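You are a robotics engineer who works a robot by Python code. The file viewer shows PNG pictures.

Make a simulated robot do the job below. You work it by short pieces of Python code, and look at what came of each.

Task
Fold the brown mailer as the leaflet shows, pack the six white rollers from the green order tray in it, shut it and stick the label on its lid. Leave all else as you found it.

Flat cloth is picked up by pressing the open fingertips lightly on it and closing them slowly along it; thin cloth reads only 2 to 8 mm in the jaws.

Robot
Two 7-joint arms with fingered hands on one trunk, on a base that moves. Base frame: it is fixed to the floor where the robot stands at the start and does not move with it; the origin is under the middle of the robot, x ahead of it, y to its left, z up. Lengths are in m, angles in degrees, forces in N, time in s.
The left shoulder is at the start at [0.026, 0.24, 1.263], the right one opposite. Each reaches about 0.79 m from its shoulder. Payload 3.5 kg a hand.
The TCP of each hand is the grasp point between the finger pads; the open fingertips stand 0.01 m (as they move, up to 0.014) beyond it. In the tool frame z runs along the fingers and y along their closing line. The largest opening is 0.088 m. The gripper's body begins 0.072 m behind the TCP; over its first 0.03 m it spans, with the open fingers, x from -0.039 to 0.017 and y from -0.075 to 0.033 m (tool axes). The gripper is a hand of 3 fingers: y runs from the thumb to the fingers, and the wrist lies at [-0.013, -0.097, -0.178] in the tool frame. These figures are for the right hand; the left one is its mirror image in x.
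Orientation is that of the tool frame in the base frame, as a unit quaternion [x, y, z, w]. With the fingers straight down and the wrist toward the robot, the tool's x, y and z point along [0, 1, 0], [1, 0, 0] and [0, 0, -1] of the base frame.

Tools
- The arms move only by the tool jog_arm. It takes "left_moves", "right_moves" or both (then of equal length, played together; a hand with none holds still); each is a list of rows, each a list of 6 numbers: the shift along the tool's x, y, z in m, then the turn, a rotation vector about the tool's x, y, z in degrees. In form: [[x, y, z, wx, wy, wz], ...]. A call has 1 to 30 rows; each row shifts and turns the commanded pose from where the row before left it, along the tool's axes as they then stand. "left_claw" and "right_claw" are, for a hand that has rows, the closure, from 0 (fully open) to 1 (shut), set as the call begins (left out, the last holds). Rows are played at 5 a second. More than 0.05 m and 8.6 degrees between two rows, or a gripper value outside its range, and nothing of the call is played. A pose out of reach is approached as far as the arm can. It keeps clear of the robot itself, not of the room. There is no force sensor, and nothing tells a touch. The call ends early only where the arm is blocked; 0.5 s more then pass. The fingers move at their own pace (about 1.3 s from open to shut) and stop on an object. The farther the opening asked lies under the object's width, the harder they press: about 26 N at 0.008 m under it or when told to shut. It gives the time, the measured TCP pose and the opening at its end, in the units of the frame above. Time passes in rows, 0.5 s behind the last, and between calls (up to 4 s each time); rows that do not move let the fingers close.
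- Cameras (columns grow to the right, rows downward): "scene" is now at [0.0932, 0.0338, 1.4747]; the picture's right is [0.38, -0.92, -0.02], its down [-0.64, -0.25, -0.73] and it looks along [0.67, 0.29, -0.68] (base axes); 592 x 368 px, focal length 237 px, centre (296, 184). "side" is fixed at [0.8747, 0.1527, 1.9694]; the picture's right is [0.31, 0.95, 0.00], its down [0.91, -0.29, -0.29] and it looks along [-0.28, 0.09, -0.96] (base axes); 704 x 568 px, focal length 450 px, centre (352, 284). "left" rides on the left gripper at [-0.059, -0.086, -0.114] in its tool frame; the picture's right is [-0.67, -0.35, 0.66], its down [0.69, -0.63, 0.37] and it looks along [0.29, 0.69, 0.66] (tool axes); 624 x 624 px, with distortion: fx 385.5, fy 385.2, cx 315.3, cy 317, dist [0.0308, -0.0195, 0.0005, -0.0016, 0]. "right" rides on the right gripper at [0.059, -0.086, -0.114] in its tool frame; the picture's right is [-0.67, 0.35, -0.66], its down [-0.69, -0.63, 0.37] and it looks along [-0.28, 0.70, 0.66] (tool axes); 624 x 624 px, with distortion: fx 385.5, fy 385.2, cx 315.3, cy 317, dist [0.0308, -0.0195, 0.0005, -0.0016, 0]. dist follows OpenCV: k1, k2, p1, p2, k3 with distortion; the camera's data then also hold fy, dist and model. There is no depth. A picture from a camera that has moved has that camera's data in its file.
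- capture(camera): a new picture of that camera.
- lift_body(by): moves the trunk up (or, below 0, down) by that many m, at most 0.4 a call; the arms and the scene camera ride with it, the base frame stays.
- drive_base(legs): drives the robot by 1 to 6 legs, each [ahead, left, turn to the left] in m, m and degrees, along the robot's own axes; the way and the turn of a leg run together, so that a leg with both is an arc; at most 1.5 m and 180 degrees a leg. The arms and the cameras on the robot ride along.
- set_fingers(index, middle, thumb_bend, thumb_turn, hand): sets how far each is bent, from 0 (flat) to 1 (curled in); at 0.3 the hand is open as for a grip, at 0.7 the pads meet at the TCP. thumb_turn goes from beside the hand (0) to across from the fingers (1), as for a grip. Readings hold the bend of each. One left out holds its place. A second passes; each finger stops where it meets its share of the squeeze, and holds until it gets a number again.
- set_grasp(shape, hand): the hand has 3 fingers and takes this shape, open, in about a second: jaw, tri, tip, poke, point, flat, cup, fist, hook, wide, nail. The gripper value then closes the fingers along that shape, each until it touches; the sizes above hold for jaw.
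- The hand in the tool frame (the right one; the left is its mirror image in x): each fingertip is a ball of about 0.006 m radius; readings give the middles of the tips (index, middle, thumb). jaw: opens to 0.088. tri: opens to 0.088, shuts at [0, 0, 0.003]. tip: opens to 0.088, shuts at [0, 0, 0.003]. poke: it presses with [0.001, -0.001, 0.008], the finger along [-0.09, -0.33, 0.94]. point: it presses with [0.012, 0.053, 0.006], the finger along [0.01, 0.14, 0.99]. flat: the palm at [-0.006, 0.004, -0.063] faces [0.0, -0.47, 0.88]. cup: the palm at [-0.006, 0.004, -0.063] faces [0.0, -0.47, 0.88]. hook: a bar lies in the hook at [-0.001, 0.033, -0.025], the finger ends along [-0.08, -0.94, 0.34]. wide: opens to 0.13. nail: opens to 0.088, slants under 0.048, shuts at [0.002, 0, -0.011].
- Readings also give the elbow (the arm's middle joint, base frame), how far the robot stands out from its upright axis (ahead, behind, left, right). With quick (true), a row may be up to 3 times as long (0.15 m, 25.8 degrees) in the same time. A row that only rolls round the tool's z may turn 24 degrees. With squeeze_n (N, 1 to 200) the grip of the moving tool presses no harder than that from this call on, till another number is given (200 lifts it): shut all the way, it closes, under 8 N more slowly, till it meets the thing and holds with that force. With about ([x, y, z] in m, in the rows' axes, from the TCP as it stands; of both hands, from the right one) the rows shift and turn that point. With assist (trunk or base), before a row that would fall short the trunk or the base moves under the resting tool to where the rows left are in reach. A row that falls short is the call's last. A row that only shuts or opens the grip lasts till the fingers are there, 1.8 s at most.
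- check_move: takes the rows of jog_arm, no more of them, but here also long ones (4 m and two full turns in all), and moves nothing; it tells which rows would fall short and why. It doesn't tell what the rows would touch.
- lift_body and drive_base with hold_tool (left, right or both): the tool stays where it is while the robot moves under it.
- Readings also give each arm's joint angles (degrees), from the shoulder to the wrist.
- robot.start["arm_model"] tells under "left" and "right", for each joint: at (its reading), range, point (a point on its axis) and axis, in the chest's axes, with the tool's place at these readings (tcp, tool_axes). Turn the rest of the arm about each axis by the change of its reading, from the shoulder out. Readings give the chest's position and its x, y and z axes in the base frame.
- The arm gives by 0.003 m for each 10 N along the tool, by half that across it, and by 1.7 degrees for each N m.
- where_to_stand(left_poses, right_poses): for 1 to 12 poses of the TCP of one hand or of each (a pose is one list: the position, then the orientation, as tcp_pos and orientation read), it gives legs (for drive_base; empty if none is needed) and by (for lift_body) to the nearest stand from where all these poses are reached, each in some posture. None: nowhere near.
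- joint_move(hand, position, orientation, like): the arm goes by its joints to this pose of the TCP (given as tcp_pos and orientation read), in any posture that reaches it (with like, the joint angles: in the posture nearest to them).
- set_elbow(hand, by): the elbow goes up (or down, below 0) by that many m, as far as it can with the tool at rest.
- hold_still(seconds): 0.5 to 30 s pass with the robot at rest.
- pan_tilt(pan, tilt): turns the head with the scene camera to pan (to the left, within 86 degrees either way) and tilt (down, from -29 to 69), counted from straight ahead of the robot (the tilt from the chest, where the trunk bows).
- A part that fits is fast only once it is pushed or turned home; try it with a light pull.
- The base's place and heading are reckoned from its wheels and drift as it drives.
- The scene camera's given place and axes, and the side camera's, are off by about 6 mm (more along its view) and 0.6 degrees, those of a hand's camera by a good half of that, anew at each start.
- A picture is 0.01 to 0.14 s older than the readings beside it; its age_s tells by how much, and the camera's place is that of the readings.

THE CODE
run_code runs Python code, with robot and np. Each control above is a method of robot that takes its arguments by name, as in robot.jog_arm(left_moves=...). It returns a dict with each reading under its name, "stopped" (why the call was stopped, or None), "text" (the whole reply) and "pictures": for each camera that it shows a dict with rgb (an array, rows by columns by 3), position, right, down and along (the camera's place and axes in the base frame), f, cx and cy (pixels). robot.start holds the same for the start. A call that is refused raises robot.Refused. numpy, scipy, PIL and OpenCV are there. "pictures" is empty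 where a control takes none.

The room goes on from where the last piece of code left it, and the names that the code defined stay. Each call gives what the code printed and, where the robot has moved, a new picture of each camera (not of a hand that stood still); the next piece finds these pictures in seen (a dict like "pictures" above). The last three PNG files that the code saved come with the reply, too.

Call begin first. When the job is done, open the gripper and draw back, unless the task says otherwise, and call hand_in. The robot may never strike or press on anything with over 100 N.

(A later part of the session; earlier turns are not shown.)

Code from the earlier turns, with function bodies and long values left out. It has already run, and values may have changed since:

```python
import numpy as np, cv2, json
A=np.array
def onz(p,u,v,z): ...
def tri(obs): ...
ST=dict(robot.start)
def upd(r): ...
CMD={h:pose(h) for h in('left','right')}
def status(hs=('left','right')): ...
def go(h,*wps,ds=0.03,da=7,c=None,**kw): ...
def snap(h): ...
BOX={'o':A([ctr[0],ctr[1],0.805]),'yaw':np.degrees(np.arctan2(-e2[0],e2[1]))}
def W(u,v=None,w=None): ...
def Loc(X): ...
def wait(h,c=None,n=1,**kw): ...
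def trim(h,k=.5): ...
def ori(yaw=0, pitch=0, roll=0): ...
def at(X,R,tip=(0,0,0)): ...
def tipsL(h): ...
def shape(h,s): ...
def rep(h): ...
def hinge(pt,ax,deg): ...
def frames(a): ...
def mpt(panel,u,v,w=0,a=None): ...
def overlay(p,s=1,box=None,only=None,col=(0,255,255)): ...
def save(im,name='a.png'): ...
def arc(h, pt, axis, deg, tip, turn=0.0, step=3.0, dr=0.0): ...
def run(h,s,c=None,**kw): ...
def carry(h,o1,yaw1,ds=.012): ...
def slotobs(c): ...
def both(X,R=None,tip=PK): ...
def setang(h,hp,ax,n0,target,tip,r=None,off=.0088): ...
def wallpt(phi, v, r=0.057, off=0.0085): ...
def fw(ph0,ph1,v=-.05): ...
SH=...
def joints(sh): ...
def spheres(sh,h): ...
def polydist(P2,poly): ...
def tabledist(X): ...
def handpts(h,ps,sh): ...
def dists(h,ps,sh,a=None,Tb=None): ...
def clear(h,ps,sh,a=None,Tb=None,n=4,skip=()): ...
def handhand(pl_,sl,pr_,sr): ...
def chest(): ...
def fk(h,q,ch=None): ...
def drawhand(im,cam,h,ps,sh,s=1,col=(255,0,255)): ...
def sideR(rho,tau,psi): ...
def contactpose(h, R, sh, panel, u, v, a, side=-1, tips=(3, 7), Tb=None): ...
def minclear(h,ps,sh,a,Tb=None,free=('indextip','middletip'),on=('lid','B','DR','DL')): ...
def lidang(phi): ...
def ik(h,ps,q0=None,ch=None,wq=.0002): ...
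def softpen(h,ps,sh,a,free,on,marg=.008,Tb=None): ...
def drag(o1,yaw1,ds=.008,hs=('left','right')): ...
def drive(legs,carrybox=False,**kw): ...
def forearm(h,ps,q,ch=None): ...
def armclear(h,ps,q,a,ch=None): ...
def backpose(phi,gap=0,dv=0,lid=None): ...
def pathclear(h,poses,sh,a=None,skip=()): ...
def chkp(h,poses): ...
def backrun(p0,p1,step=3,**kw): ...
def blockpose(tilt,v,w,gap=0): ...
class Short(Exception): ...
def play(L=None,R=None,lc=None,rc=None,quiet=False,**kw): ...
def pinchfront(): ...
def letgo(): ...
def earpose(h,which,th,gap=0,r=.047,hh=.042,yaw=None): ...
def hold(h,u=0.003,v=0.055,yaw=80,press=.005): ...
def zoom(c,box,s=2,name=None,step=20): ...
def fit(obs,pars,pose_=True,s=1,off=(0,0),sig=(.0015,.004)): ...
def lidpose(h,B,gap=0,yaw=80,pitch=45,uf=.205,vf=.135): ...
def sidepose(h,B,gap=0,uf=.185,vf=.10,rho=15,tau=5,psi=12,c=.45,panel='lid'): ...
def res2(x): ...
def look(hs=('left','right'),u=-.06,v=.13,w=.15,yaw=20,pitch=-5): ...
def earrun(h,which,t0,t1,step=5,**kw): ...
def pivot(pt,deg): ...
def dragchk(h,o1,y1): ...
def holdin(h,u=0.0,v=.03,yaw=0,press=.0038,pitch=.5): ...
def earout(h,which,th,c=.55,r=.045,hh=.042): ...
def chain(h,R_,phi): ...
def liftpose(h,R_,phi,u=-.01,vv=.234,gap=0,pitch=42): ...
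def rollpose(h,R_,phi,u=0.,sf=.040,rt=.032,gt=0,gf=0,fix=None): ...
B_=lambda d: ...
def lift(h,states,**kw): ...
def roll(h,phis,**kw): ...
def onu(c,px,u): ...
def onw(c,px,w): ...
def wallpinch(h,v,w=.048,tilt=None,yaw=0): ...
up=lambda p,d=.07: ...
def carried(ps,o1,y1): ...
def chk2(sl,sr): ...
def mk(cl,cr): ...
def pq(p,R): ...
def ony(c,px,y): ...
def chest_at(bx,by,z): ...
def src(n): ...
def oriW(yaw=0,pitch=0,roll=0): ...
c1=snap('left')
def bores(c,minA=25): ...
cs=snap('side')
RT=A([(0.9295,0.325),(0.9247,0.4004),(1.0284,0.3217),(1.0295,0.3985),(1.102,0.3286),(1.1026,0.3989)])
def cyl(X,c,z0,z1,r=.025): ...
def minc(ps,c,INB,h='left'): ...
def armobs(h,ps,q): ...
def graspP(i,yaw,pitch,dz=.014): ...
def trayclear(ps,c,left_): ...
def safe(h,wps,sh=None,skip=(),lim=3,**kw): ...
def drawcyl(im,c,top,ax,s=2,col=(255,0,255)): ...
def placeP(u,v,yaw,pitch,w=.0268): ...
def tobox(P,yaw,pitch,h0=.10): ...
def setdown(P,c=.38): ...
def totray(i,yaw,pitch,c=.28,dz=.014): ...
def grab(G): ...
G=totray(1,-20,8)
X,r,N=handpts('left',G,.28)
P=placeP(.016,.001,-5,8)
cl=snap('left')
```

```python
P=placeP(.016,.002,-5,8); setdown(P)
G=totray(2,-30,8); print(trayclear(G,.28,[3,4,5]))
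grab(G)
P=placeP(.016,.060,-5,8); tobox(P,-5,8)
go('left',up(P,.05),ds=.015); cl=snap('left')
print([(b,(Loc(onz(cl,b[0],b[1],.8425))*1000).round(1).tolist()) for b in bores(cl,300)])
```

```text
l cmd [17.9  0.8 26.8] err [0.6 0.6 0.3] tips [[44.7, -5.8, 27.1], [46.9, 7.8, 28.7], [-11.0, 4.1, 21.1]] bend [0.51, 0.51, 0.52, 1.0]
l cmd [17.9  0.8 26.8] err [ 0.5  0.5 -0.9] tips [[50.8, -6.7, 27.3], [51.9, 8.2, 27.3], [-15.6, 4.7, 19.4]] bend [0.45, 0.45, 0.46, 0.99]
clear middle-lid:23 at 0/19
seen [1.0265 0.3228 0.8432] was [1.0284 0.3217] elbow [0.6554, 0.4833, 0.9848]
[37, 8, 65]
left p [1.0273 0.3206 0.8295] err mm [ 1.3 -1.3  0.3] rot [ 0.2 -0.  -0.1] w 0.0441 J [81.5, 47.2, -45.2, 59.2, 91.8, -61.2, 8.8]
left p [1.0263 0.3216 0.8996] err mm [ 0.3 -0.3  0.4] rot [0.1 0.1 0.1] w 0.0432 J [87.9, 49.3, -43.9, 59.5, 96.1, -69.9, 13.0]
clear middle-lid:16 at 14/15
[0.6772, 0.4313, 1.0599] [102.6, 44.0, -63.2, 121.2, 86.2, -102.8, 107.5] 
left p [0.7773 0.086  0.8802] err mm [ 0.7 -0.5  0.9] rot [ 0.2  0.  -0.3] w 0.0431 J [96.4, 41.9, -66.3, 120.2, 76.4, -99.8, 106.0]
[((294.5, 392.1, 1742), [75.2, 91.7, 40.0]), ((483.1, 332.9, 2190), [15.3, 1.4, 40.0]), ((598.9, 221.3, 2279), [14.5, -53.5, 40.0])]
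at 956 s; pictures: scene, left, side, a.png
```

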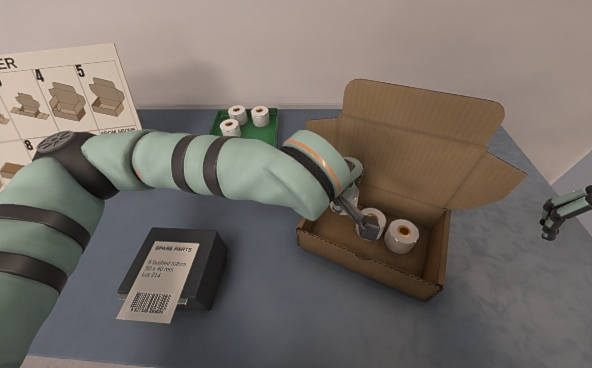

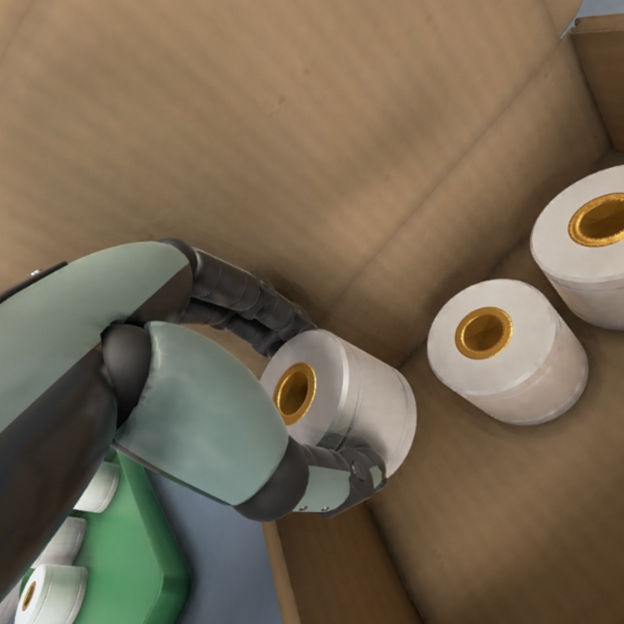

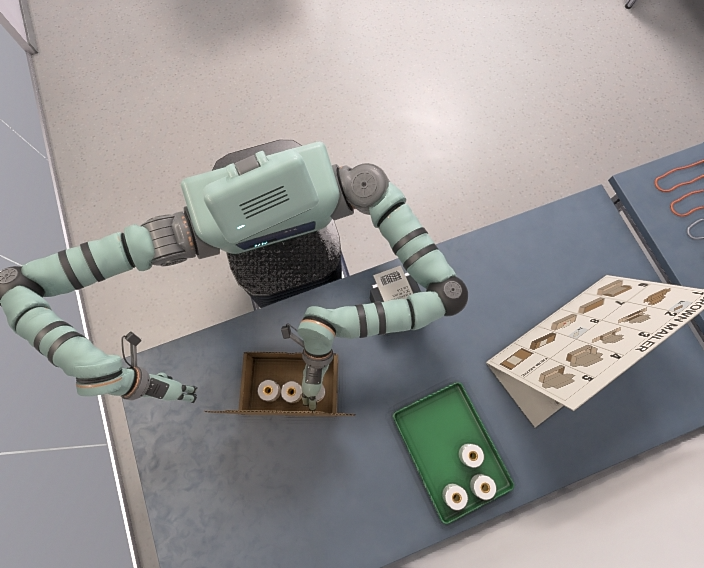

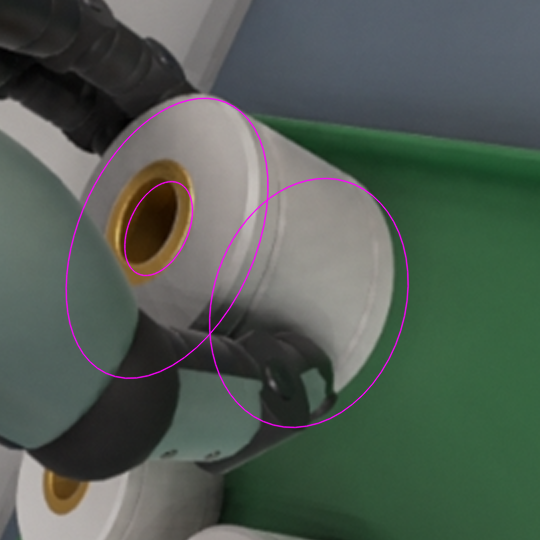

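```python
P=placeP(.016,.0585,-5,8); setdown(P)
print(SH['jaw1'].round(4))
for pitch in(0,8,15,22):
    for w in(.018,.026):
        us=np.arange(-.05,.0,.001); d=[]
        for u in us:
            X,r,N=handpts('left',at([u,0,w],ori(0,pitch)),1.); dd=cyl(Loc(X),A([.015,.002]),0,.04)-r; d.append((dd.min(),N[dd.argmin()],Loc(X)[dd.argmin()][2]))
        k=[i for i,x in enumerate(d) if x[0]<0][0]
        print(pitch,w,'touch at',round(us[k],3),d[k][1],round(d[k][2],3),'start',minc(at([us[k]-.005,0,w],ori(0,pitch)),1.,[]))
```

```text
l cmd [17.9 57.3 26.8] err [-0.5  0.4  1.1] tips [[45.3, 49.9, 28.4], [47.5, 64.6, 27.7], [-10.0, 61.2, 22.4]] bend [0.5, 0.49, 0.52, 1.0]
l cmd [17.9 57.3 26.8] err [ 0.3 -0.1 -0.1] tips [[50.7, 48.8, 26.9], [52.2, 63.5, 27.5], [-14.9, 59.9, 20.7]] bend [0.45, 0.45, 0.46, 1.0]
[[ 0.007  0.025 -0.068]
 [ 0.006  0.019 -0.024]
 [ 0.005  0.012 -0.006]
 [ 0.004  0.006  0.003]
 [-0.011  0.025 -0.068]
 [-0.011  0.028 -0.027]
 [-0.01   0.015 -0.007]
 [-0.009  0.006  0.003]
 [ 0.004 -0.025 -0.08 ]
 [ 0.002 -0.028 -0.04 ]
 [ 0.001 -0.017 -0.012]
 [ 0.    -0.007  0.003]]
0 0.018 touch at -0.041 middle 0.045 start (np.float64(-7.7), 'thumb', 'F')
0 0.026 touch at -0.034 middle 0.04 start (np.float64(0.1), 'thumb', 'F')
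8 0.018 touch at -0.035 middle 0.041 start (np.float64(-10.0), 'thenar', 'F')
8 0.026 touch at -0.032 middle 0.042 start (np.float64(-3.9), 'thenar', 'F')
15 0.018 touch at -0.031 middle 0.044 start (np.float64(-10.0), 'thenar', 'F')
15 0.026 touch at -0.028 middle 0.044 start (np.float64(-7.4), 'thenar', 'F')
22 0.018 touch at -0.028 middle 0.038 start (np.float64(-10.0), 'thenar', 'F')
22 0.026 touch at -0.026 middle 0.038 start (np.float64(-9.7), 'thenar', 'F')
at 962 s; pictures: scene, left, side
```

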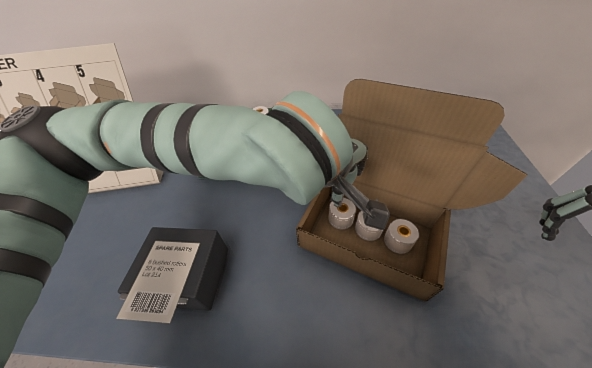

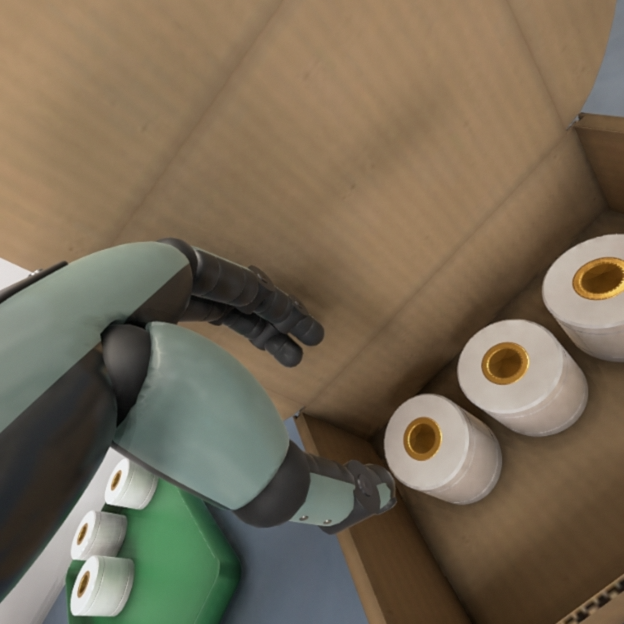

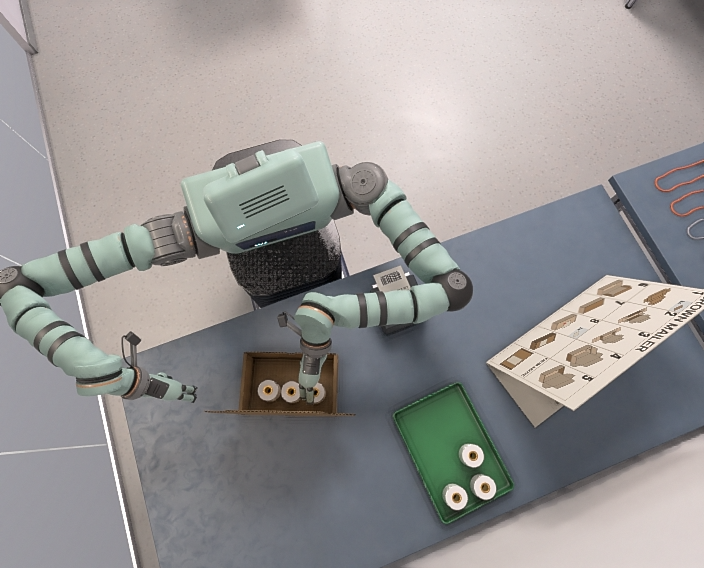

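```python
cl=snap('left'); INB=[Loc(onz(cl,b[0],b[1],.8425))[:2] for b in bores(cl,700)]; INB=sorted([p for p in INB if abs(p[1])<.08 and abs(p[0])<.05],key=lambda p:p[1]); print(np.round(INB,4))
for sh,tip in((1.,A([.002,.006,.003])),('poke',SH['poke'][3]*[-1,1,1]),('point',SH['point'][3]*[-1,1,1])):
  for pitch in(-8,0,8,15):
    for w in(.022,.030):
        us=np.arange(-.05,.0,.001); d=[]
        for u in us:
            X,r,N=handpts('left',at([u,0,w],ori(0,pitch),tip),sh); dd=cyl(Loc(X),A([.015,.0]),0,.04)-r; d.append((dd.min(),N[dd.argmin()],Loc(X)[dd.argmin()][2]))
        k=[i for i,x in enumerate(d) if x[0]<0][0]
        print(sh,pitch,w,'touch at',round(us[k],3),d[k][1],round(d[k][2],3),'start',minc(at([us[k]-.005,0,w],ori(0,pitch),tip),sh,[]))
```

```text
[[ 0.0151 -0.0533]
 [ 0.017   0.0029]
 [ 0.0182  0.0602]]
1.0 -8 0.022 touch at -0.035 middle 0.043 start (np.float64(-0.6), 'thenar', 'F')
1.0 -8 0.03 touch at -0.028 middle 0.045 start (np.float64(7.6), 'thumb', 'F')
1.0 0 0.022 touch at -0.03 middle 0.045 start (np.float64(-2.7), 'thenar', 'F')
1.0 0 0.03 touch at -0.024 middle 0.04 start (np.float64(4.0), 'thenar', 'F')
1.0 8 0.022 touch at -0.026 middle 0.04 start (np.float64(-6.2), 'thenar', 'F')
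1.0 8 0.03 touch at -0.022 middle 0.041 start (np.float64(-0.5), 'thenar', 'F')
1.0 15 0.022 touch at -0.023 middle 0.042 start (np.float64(-9.7), 'thenar', 'F')
1.0 15 0.03 touch at -0.02 middle 0.042 start (np.float64(-3.4), 'thenar', 'F')
poke -8 0.022 touch at -0.04 middle 0.045 start (np.float64(-3.9), 'thumb', 'F')
poke -8 0.03 touch at -0.025 index 0.043 start (np.float64(10.0), 'thenar', 'F')
poke 0 0.022 touch at -0.026 index 0.042 start (np.float64(0.3), 'thumb', 'F')
poke 0 0.03 touch at -0.023 index 0.044 start (np.float64(4.9), 'thenar', 'F')
poke 8 0.022 touch at -0.023 index 0.043 start (np.float64(-5.0), 'thenar', 'F')
poke 8 0.03 touch at -0.02 index 0.039 start (np.float64(1.5), 'thenar', 'F')
poke 15 0.022 touch at -0.02 index 0.038 start (np.float64(-10.0), 'thenar', 'F')
poke 15 0.03 touch at -0.019 index 0.039 start (np.float64(-2.9), 'thenar', 'F')
point -8 0.022 touch at -0.016 indextip 0.022 start (np.float64(-5.5), 'thumb', 'F')
point -8 0.03 touch at -0.016 indextip 0.03 start (np.float64(-2.2), 'middle', 'F')
point 0 0.022 touch at -0.016 indextip 0.022 start (np.float64(-7.4), 'thumb', 'F')
point 0 0.03 touch at -0.016 indextip 0.03 start (np.float64(-6.2), 'middle', 'F')
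point 8 0.022 touch at -0.016 indextip 0.022 start (np.float64(-7.9), 'thumb', 'F')
point 8 0.03 touch at -0.016 indextip 0.03 start (np.float64(-7.9), 'thumb', 'F')
point 15 0.022 touch at -0.016 indextip 0.022 start (np.float64(-7.9), 'thumb', 'F')
point 15 0.03 touch at -0.016 indextip 0.03 start (np.float64(-7.9), 'thumb', 'F')
at 962 s; pictures: none, as the robot has not moved
```

```python
TP=A([.002,.006,.003]); Rp=ori(0,-3)
def seebox(c):
    L=[Loc(onz(c,b[0],b[1],.8425))[:2] for b in bores(c,250)]; return A(sorted([p for p in L if abs(p[1])<.085 and abs(p[0])<.055],key=lambda p:p[1]))
def pushback(p,uend=.041,dv=-.004,vend=None):
    u0=p[0]-.0405; v=p[1]+dv; vend=v if vend is None else vend+dv
    safe('left',[at([-.02,v,.085],Rp,TP),at([u0-.003,v,.05],Rp,TP)],1.,quiet=True,c=.97); trim('left')
    go('left',at([u0-.004,v,.030],Rp,TP),ds=.008,quiet=True)
    go('left',at([uend-.0405,vend,.030],Rp,TP),ds=.004,quiet=True); rep('left')
    go('left',at([uend-.048,vend,.032],Rp,TP),at([-.015,vend,.085],Rp,TP),ds=.015,quiet=True)
wait('left',c=.97,n=2,squeeze_n=5)
pushback(INB[2])
cl=snap('left'); print(seebox(cl))
```

```text
clear thumb-F:16 at 3/4
l cmd [-5.3 54.2 33.3] err [ 0.3 -1.3  2. ] tips [[2.4, 47.5, 32.0], [2.8, 61.6, 31.4], [-12.7, 51.6, 32.3]] bend [0.7, 0.68, 0.69, 1.0]
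[[ 0.0175 -0.0548]
 [ 0.0205  0.0026]
 [ 0.0465  0.0567]]
at 970 s; pictures: scene, left, side
```

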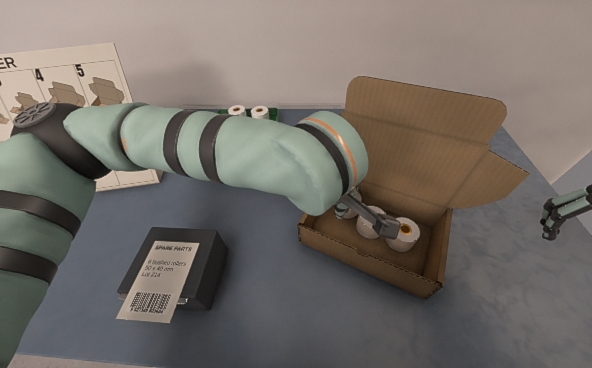

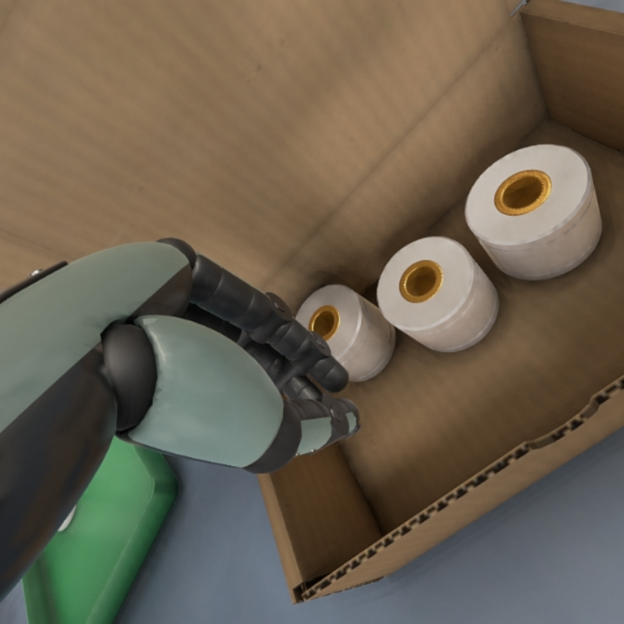

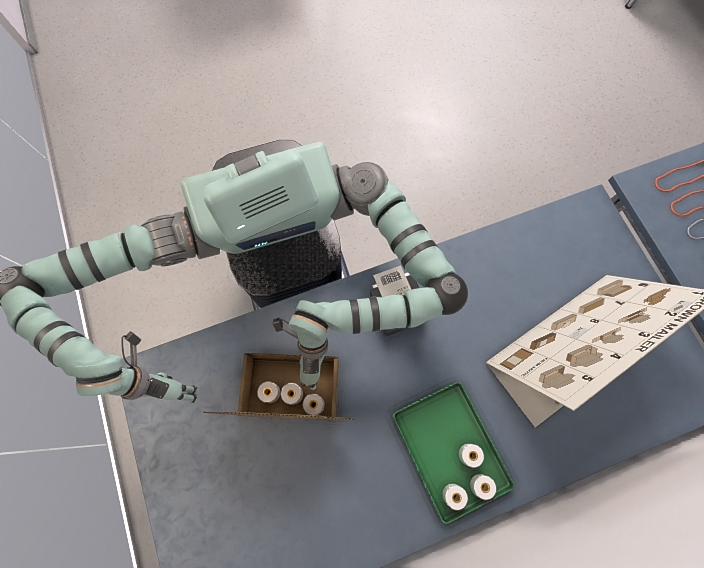

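```python
cr=snap('right'); save(overlay(cl,2),'a.png'); save(overlay(cr,2,(80,0,520,340)),'b.png')
```

```text
at 970 s; pictures: a.png, b.png
```

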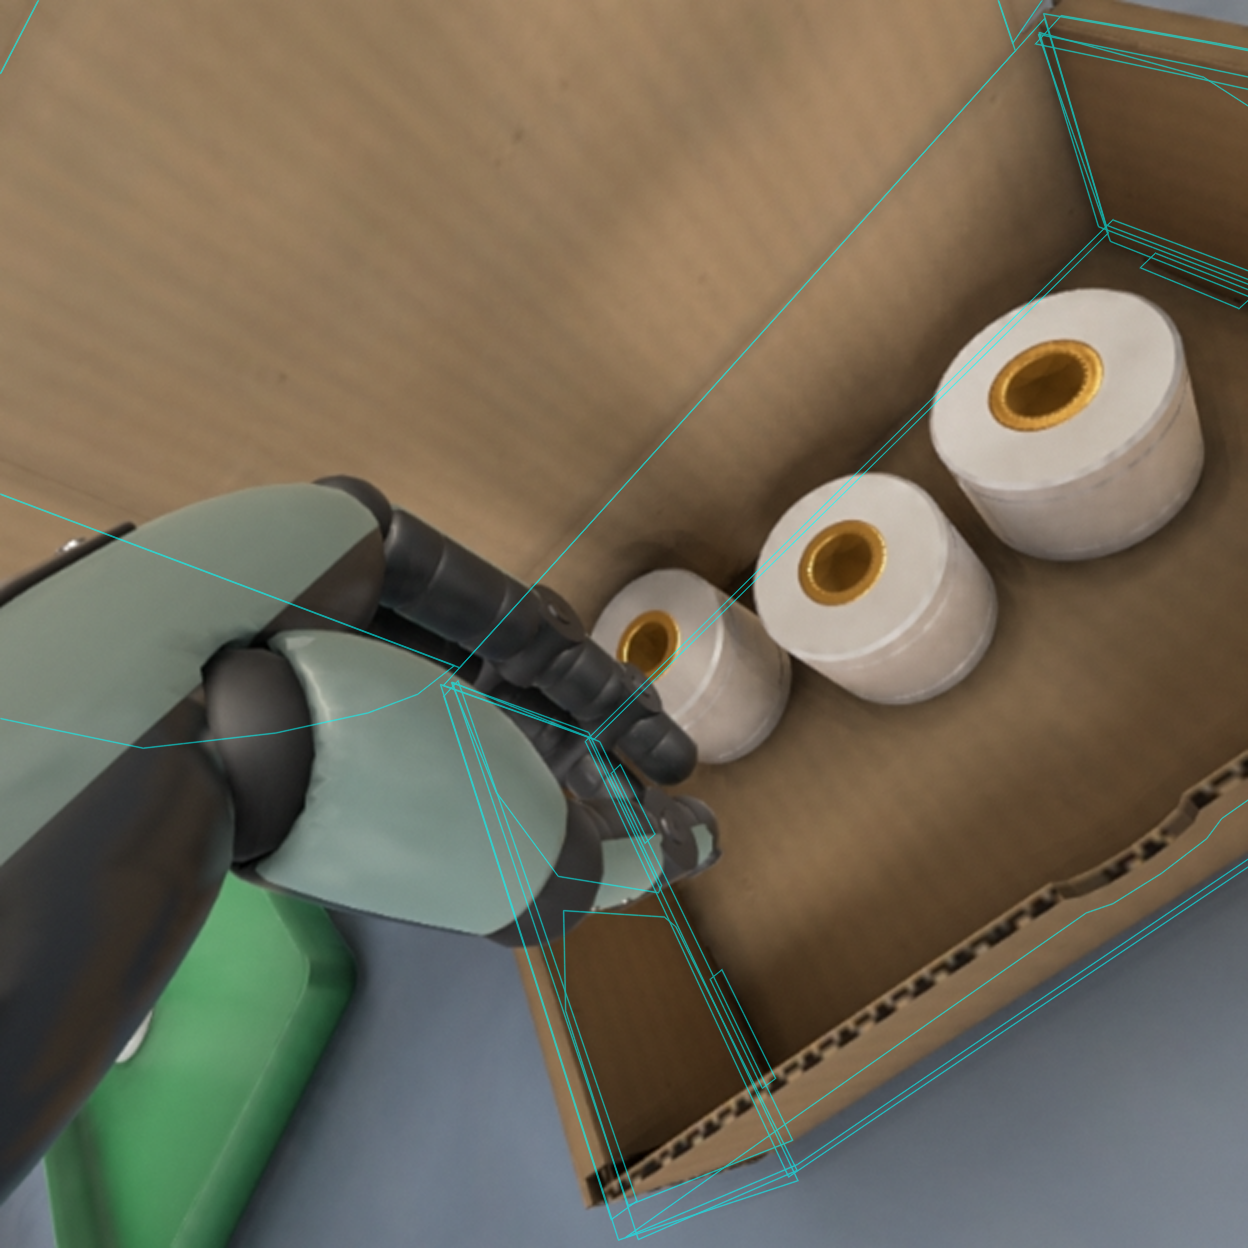

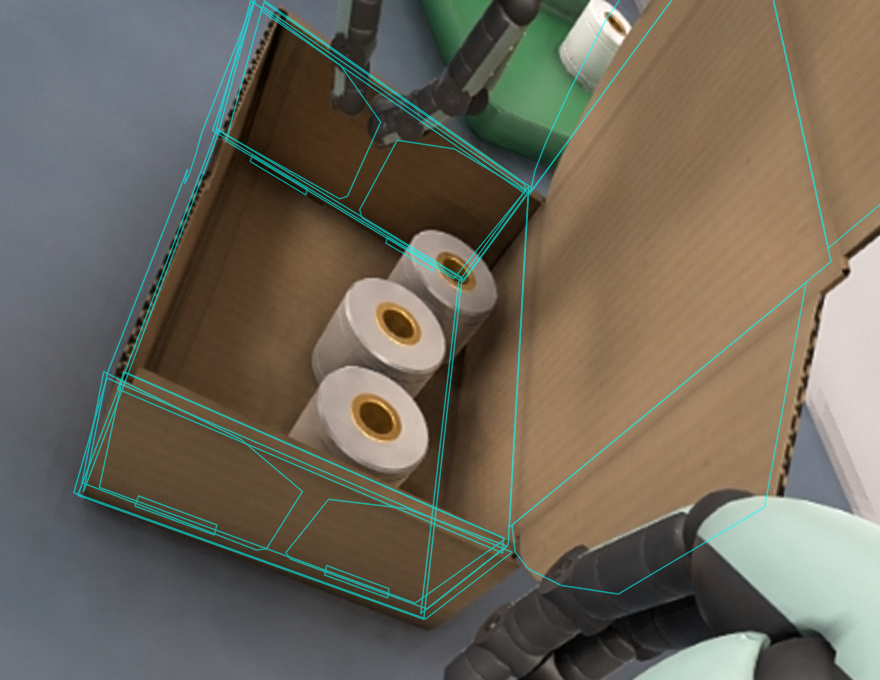

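```python
obs=[(cr,('R',-.0725,-.113,-.002),(243,497)),(cr,('R',.0725,-.113,-.002),(590,629)),(cr,('F',-.138,-.11),(276,378)),(cr,('F',-.138,.11),(437,12)),(cr,('lid',.277,-.102),(1007,266)),
(cl,('F',-.138,.11),(600,1198)),(cl,('F',-.138,.011),(1058,886)),(cl,('F',-.138,-.011),(1186,797))]
fit(obs,[],s=2); INB=seebox(cl); print(INB, seebox(cr))
Rp=ori(0,-3)
pushback(INB[1],uend=.039); cl=snap('left'); print(seebox(cl))
```

```text
box [0.7446 0.0339 0.8025] -19.98 {} res [-0.6  0.7  1.1  0.7  1.2 -1.8 -1.  -1.4 -0.9  1.6  0.9 -0.5 -1.9  0.7  1.2 -0.2]
  cam [-0.8  0.6  1. ] [ 0.19 -0.28  0.15]
  cam [0.9 0.6 1.1] [ 0.08  0.12 -0.01]
[[ 0.0134 -0.0532]
 [ 0.015   0.0037]
 [ 0.0393  0.0578]] [[ 0.0147 -0.0535]
 [ 0.0161  0.0032]]
clear thumb-F:15 at 3/4
l cmd [-7.3 -2.3 33.3] err [-0.7  0.7  0.5] tips [[-0.6, -6.9, 30.5], [-1.4, 7.7, 30.6], [-15.7, -2.7, 30.8]] bend [0.7, 0.69, 0.69, 1.0]
[[ 0.0196 -0.0546]
 [ 0.0448  0.0003]]
at 977 s; pictures: scene, left, side
```

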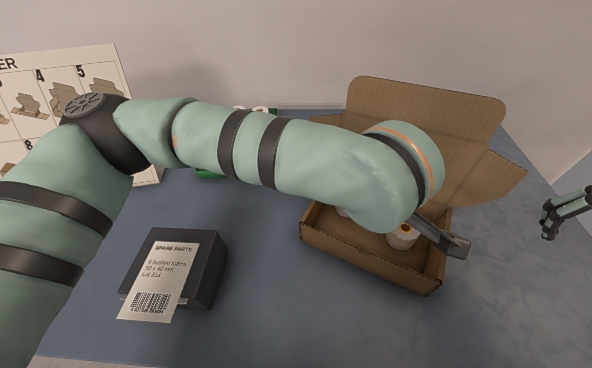

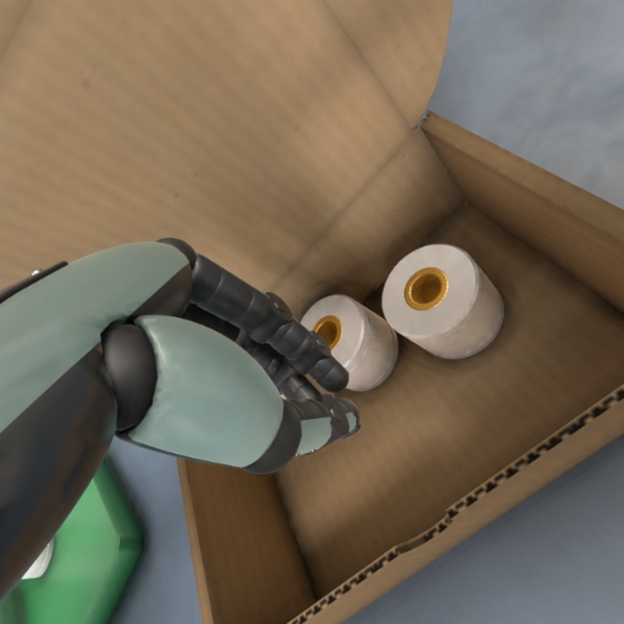

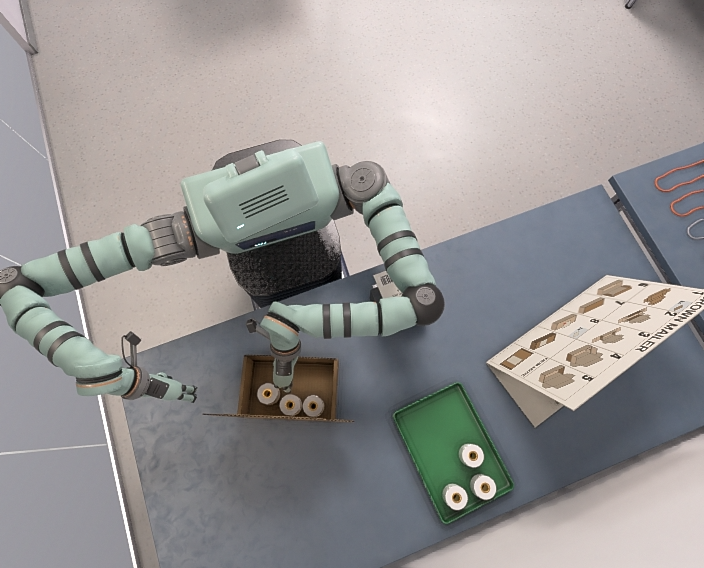

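```python
BOX['o']=W([.0058,-.001,0]); INB=seebox(cl); print(INB)
pushback(INB[0],uend=.035,dv=-.0035); go('left',at([-.03,.04,.13],ori(-10,-3)),quiet=True); cl=snap('left'); cr=snap('right'); print(seebox(cl),seebox(cr))
save(overlay(cl,2),'a.png'); save(overlay(cr,2,(0,0,520,340)),'b.png')
```

```text
[[ 0.0138 -0.0536]
 [ 0.039   0.0013]]
clear thumb-F:12 at 3/4
l cmd [-11.3 -59.1  33.3] err [0.7 0.4 0.5] tips [[-3.2, -64.0, 30.5], [-3.2, -49.5, 30.8], [-18.3, -59.9, 30.8]] bend [0.7, 0.69, 0.69, 1.0]
[[ 0.0414 -0.0539]
 [ 0.0413  0.0033]] [[ 0.0434 -0.0527]
 [ 0.043   0.0041]]
at 984 s; pictures: scene, left, side, a.png, b.png
```

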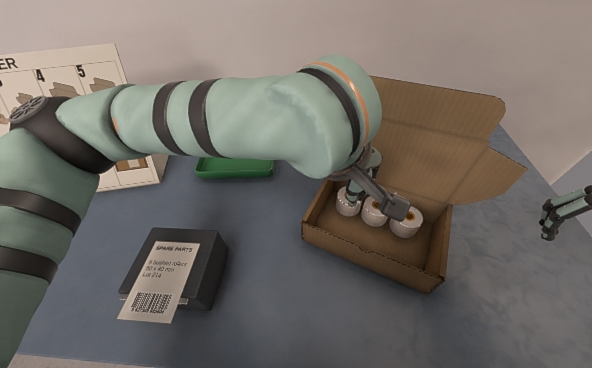

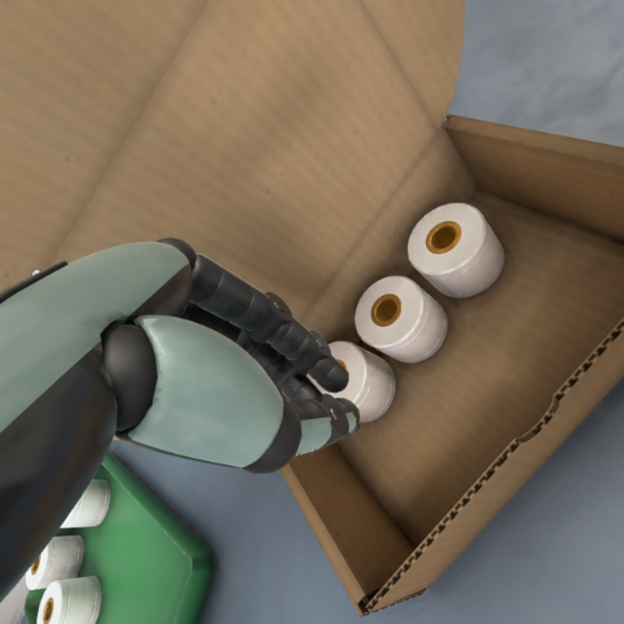

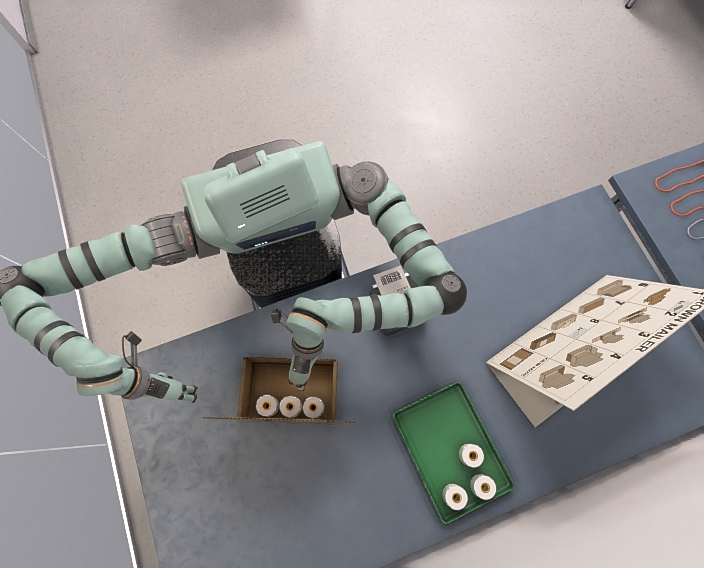

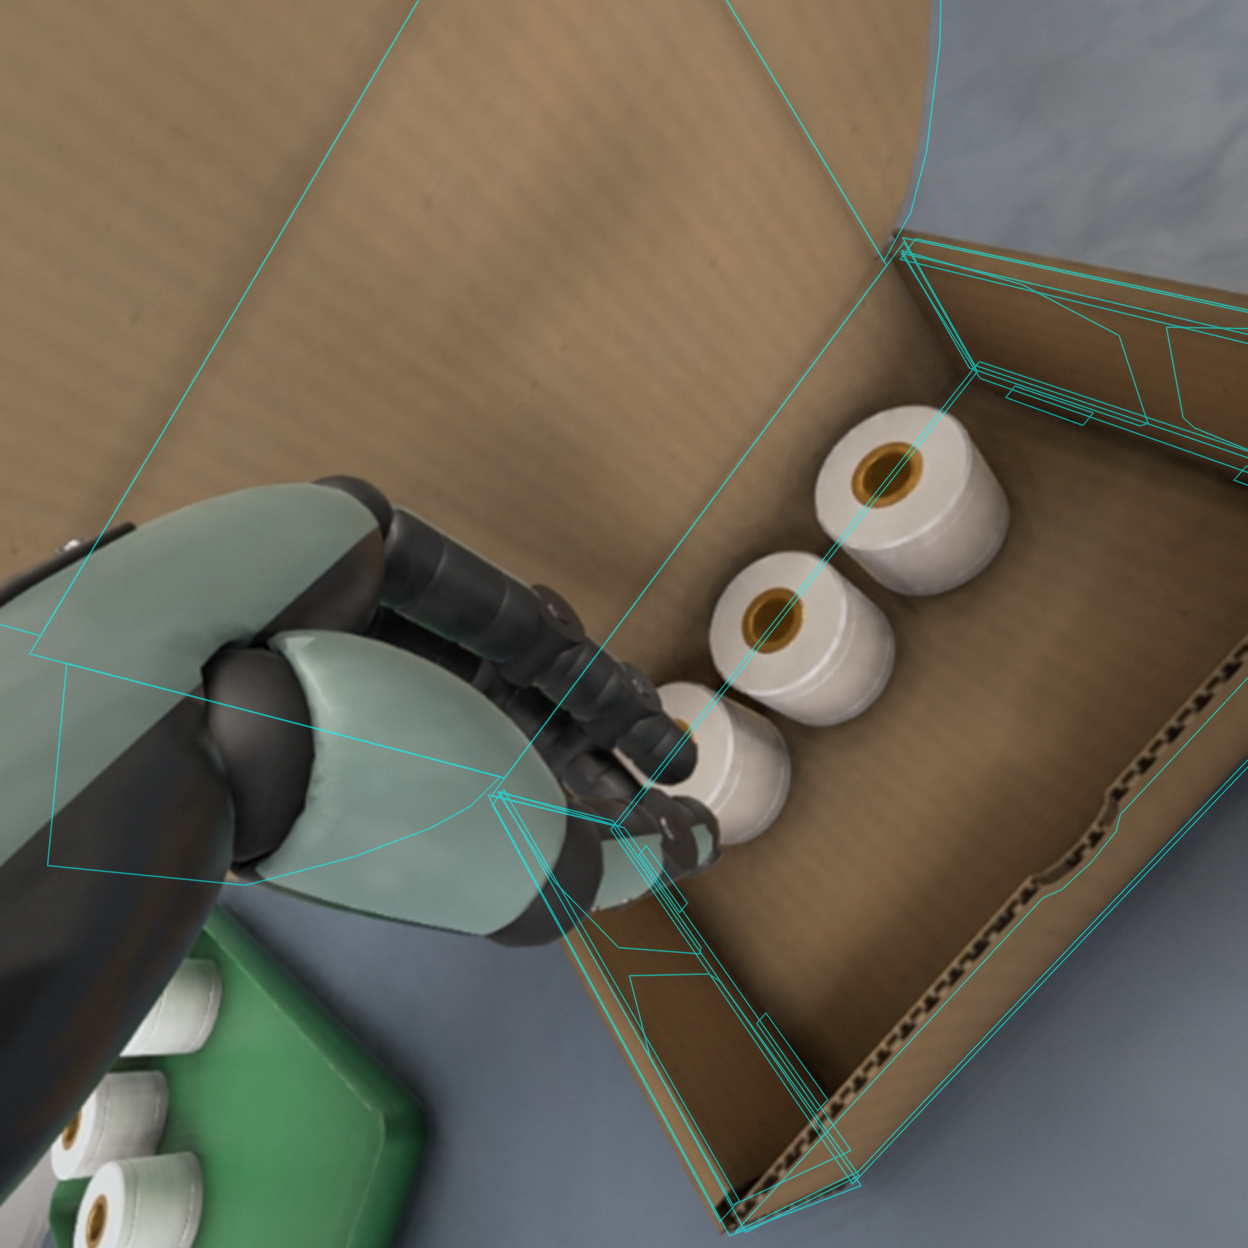

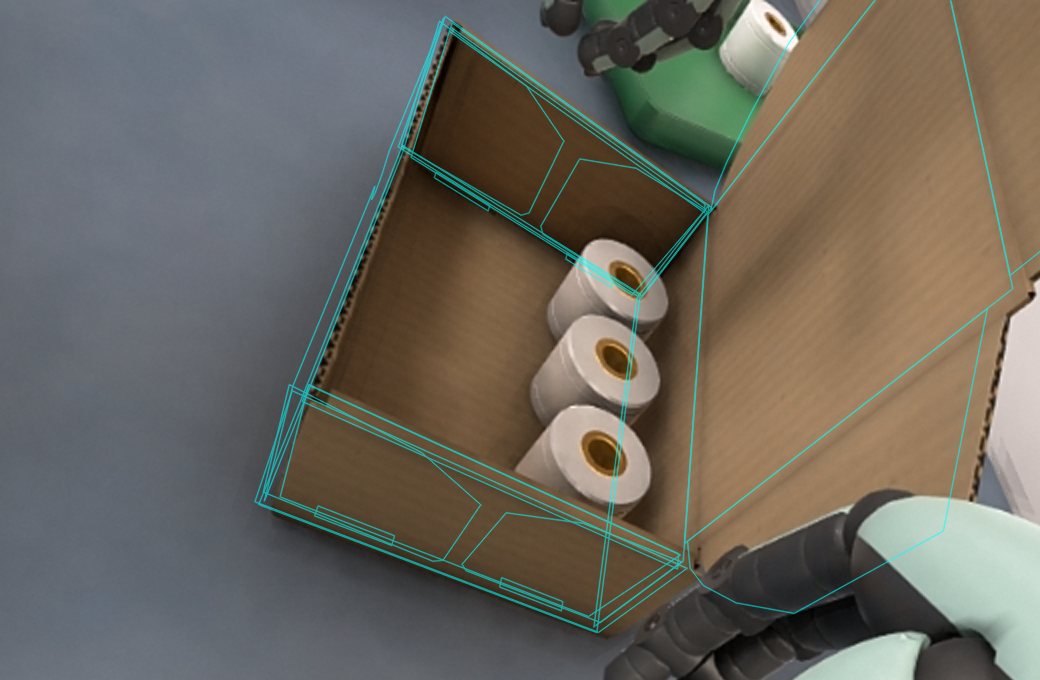

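```python
obs=[(cr,('R',-.0725,-.113,-.002),(273,514)),(cr,('R',.0725,-.113,-.002),(609,637)),(cr,('F',-.138,-.11),(307,396)),(cr,('F',-.138,.11),(450,22)),(cr,('lid',.277,-.102),(1031,294)),
(cl,('F',-.138,.11),(728,1224)),(cl,('F',-.138,.011),(1038,878)),(cl,('F',-.138,-.011),(1111,797)),(cl,('L',-.0725,.113,-.002),(857,1177))]
fit(obs,[],s=2); INB=list(seebox(cl))+[A([.039,.058])]; print(INB, seebox(cr))
RT[3]=(1.028,.399); G=graspP(3,-33,5); q,e,el=ik('left',G); print(e,el,armobs('left',G,q),trayclear(G,.28,[4,5]))
for yaw in(-45,-50,-55): print(minc(placeP(-.021,.058,yaw,5),.40,INB))
G=totray(3,-33,5); print(trayclear(G,.28,[4,5]))
```

```text
box [0.7521 0.0293 0.8025] -19.31 {} res [-2.2 -0.1  0.6  0.6  1.8 -0.2  0.  -0.3 -0.6  0.2  2.1 -1.8 -1.2  1.   0.4 -0.7 -1.4  2.1]
  cam [-0.8  0.1  0.3] [-0.02 -0.2   0.06]
  cam [0.9 0.4 1.6] [-0.1   0.02  0.02]
[array([ 0.0367, -0.0527]), array([0.0372, 0.0039]), array([0.039, 0.058])] [[ 0.0379 -0.0539]
 [ 0.0381  0.0026]]
9.055317810334e-07 [0.6541 0.4855 0.9782] leaf 41 disp 26 arm-table:136 [31, 6]
(np.float64(2.2), 'middle', 'roller2')
(np.float64(5.9), 'middle', 'roller2')
(np.float64(5.9), 'middle', 'roller1')
clear middle-lid:47 at 0/17
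seen [1.0266 0.3999 0.8432] was [1.028 0.399] elbow [0.6537, 0.4923, 0.9856]
[32, 7]
at 989 s; pictures: scene, left, side
```

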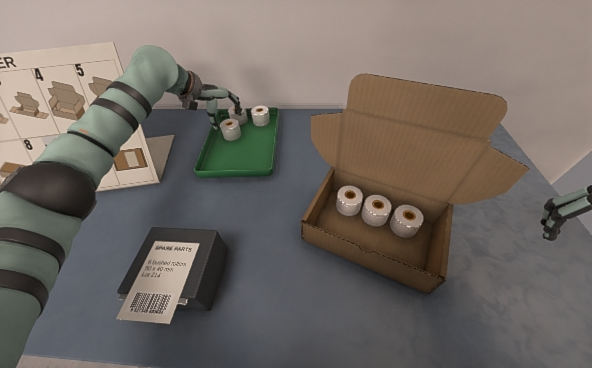

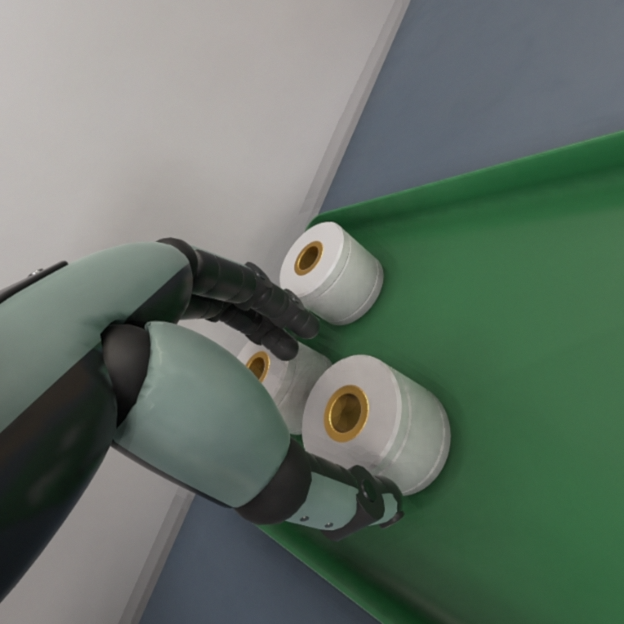

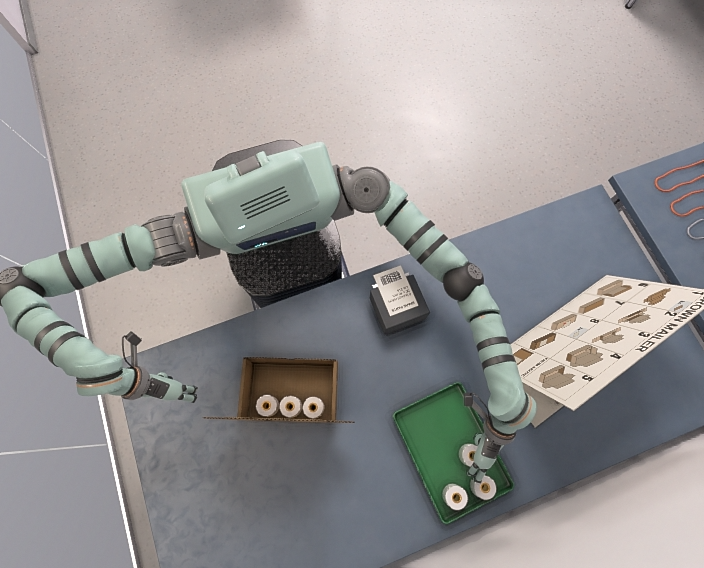

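```python
def tobox(P,yaw,pitch,h0=.10,du=0):
    p=CMD['left'][0]
    wps=[(A([p[0]-.03,p[1]-.01,.925]),CMD['left'][1]),at([-.04,.19,.125],ori(min(yaw,-10)*.6,pitch)),(P[0]+B_([du,0,0])+A([0,0,h0]),P[1])]
    safe('left',wps,.45,quiet=True); trim('left'); print(ST['left_elbow'],ST['left_joint angles'])
def setdown(P,c=.40,du=0):
    go('left',up(P,.012),ds=.012,quiet=True); trim('left'); go('left',P,ds=.004,quiet=True); rep('left')
    wait('left',c=c,n=2); rep('left')
    go('left',up(P,.025),ds=.008,quiet=True); go('left',(P[0]+B_([du,0,.10]),P[1]),ds=.025,quiet=True)
grab(G)
P=placeP(-.021,.058,-52,5); print(minc(P,.40,INB)); q,e,el=ik('left',P); print(el,armobs('left',P,q)); tobox(P,-52,5)
go('left',up(P,.05),ds=.015); cl=snap('left'); print(seebox(cl),ST['left_elbow'])
```

```text
left p [1.0262 0.3976 0.8274] err mm [ 0.2 -1.5 -1.8] rot [-0.2 -0.1  0. ] w 0.0428 J [80.6, 48.0, -35.9, 47.3, 100.3, -70.6, -8.0]
left p [1.0265 0.3997 0.8986] err mm [ 0.5  0.6 -0.6] rot [-0.2 -0.1  0. ] w 0.0413 J [87.3, 50.0, -35.1, 47.1, 103.0, -79.2, -2.7]
(np.float64(6.1), 'middle', 'roller1')
[0.649  0.4639 0.9192] leaf 180 disp -35 arm-table:77
clear thumbtip-L2:48 at 15/17
[0.6655, 0.462, 0.9986] [88.6, 45.2, -46.7, 113.4, 104.1, -83.2, 37.3]
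left p [0.7509 0.0871 0.8789] err mm [-0.3 -1.6 -0.4] rot [ 0.1  0.  -0. ] w 0.0409 J [82.2, 43.5, -48.7, 114.0, 96.7, -79.7, 34.1]
[[ 0.0394 -0.0515]
 [ 0.0408  0.0413]] [0.6593, 0.463, 0.9616]
at 999 s; pictures: scene, left, side, a.png
```

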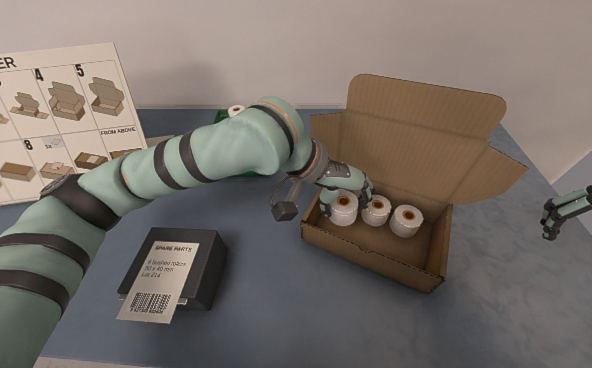

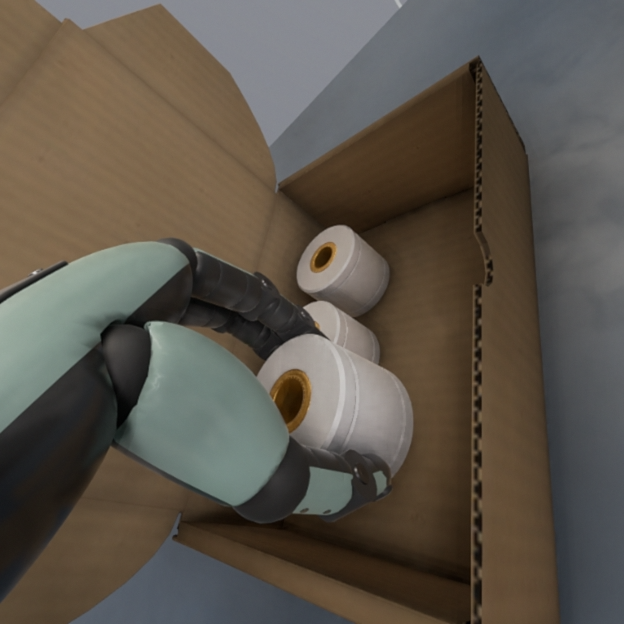

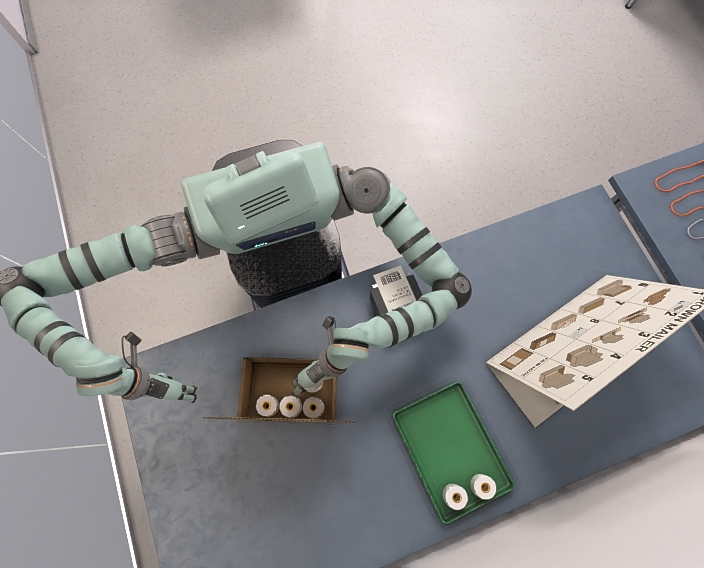

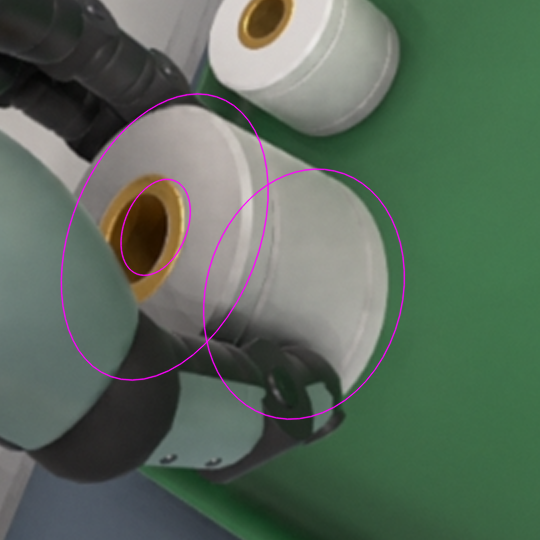

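```python
def elbow(h,by):
    r=upd(robot.set_elbow(hand=h,by=by)); print('elbow',r['stopped'],ST[h+'_elbow'],ST[h+'_joint angles']); 
elbow('left',.10); status(['left'])
P=placeP(-.021,.058,-52,5,w=.0252); q,e,el=ik('left',P); print(el,armobs('left',P,q))
```

```text
elbow None [0.6625, 0.4804, 1.0582] [100.6, 53.2, -72.5, 114.7, 97.2, -55.4, 31.1]
left p [0.7506 0.0869 0.8788] err mm [-0.6 -1.8 -0.5] rot [ 0.1 -0.1 -0. ] w 0.0409 J [100.6, 53.2, -72.5, 114.7, 97.2, -55.4, 31.1]
[0.6647 0.4782 1.0213] leaf 217 disp 46 arm-L:92
at 1000 s; pictures: scene, side
```

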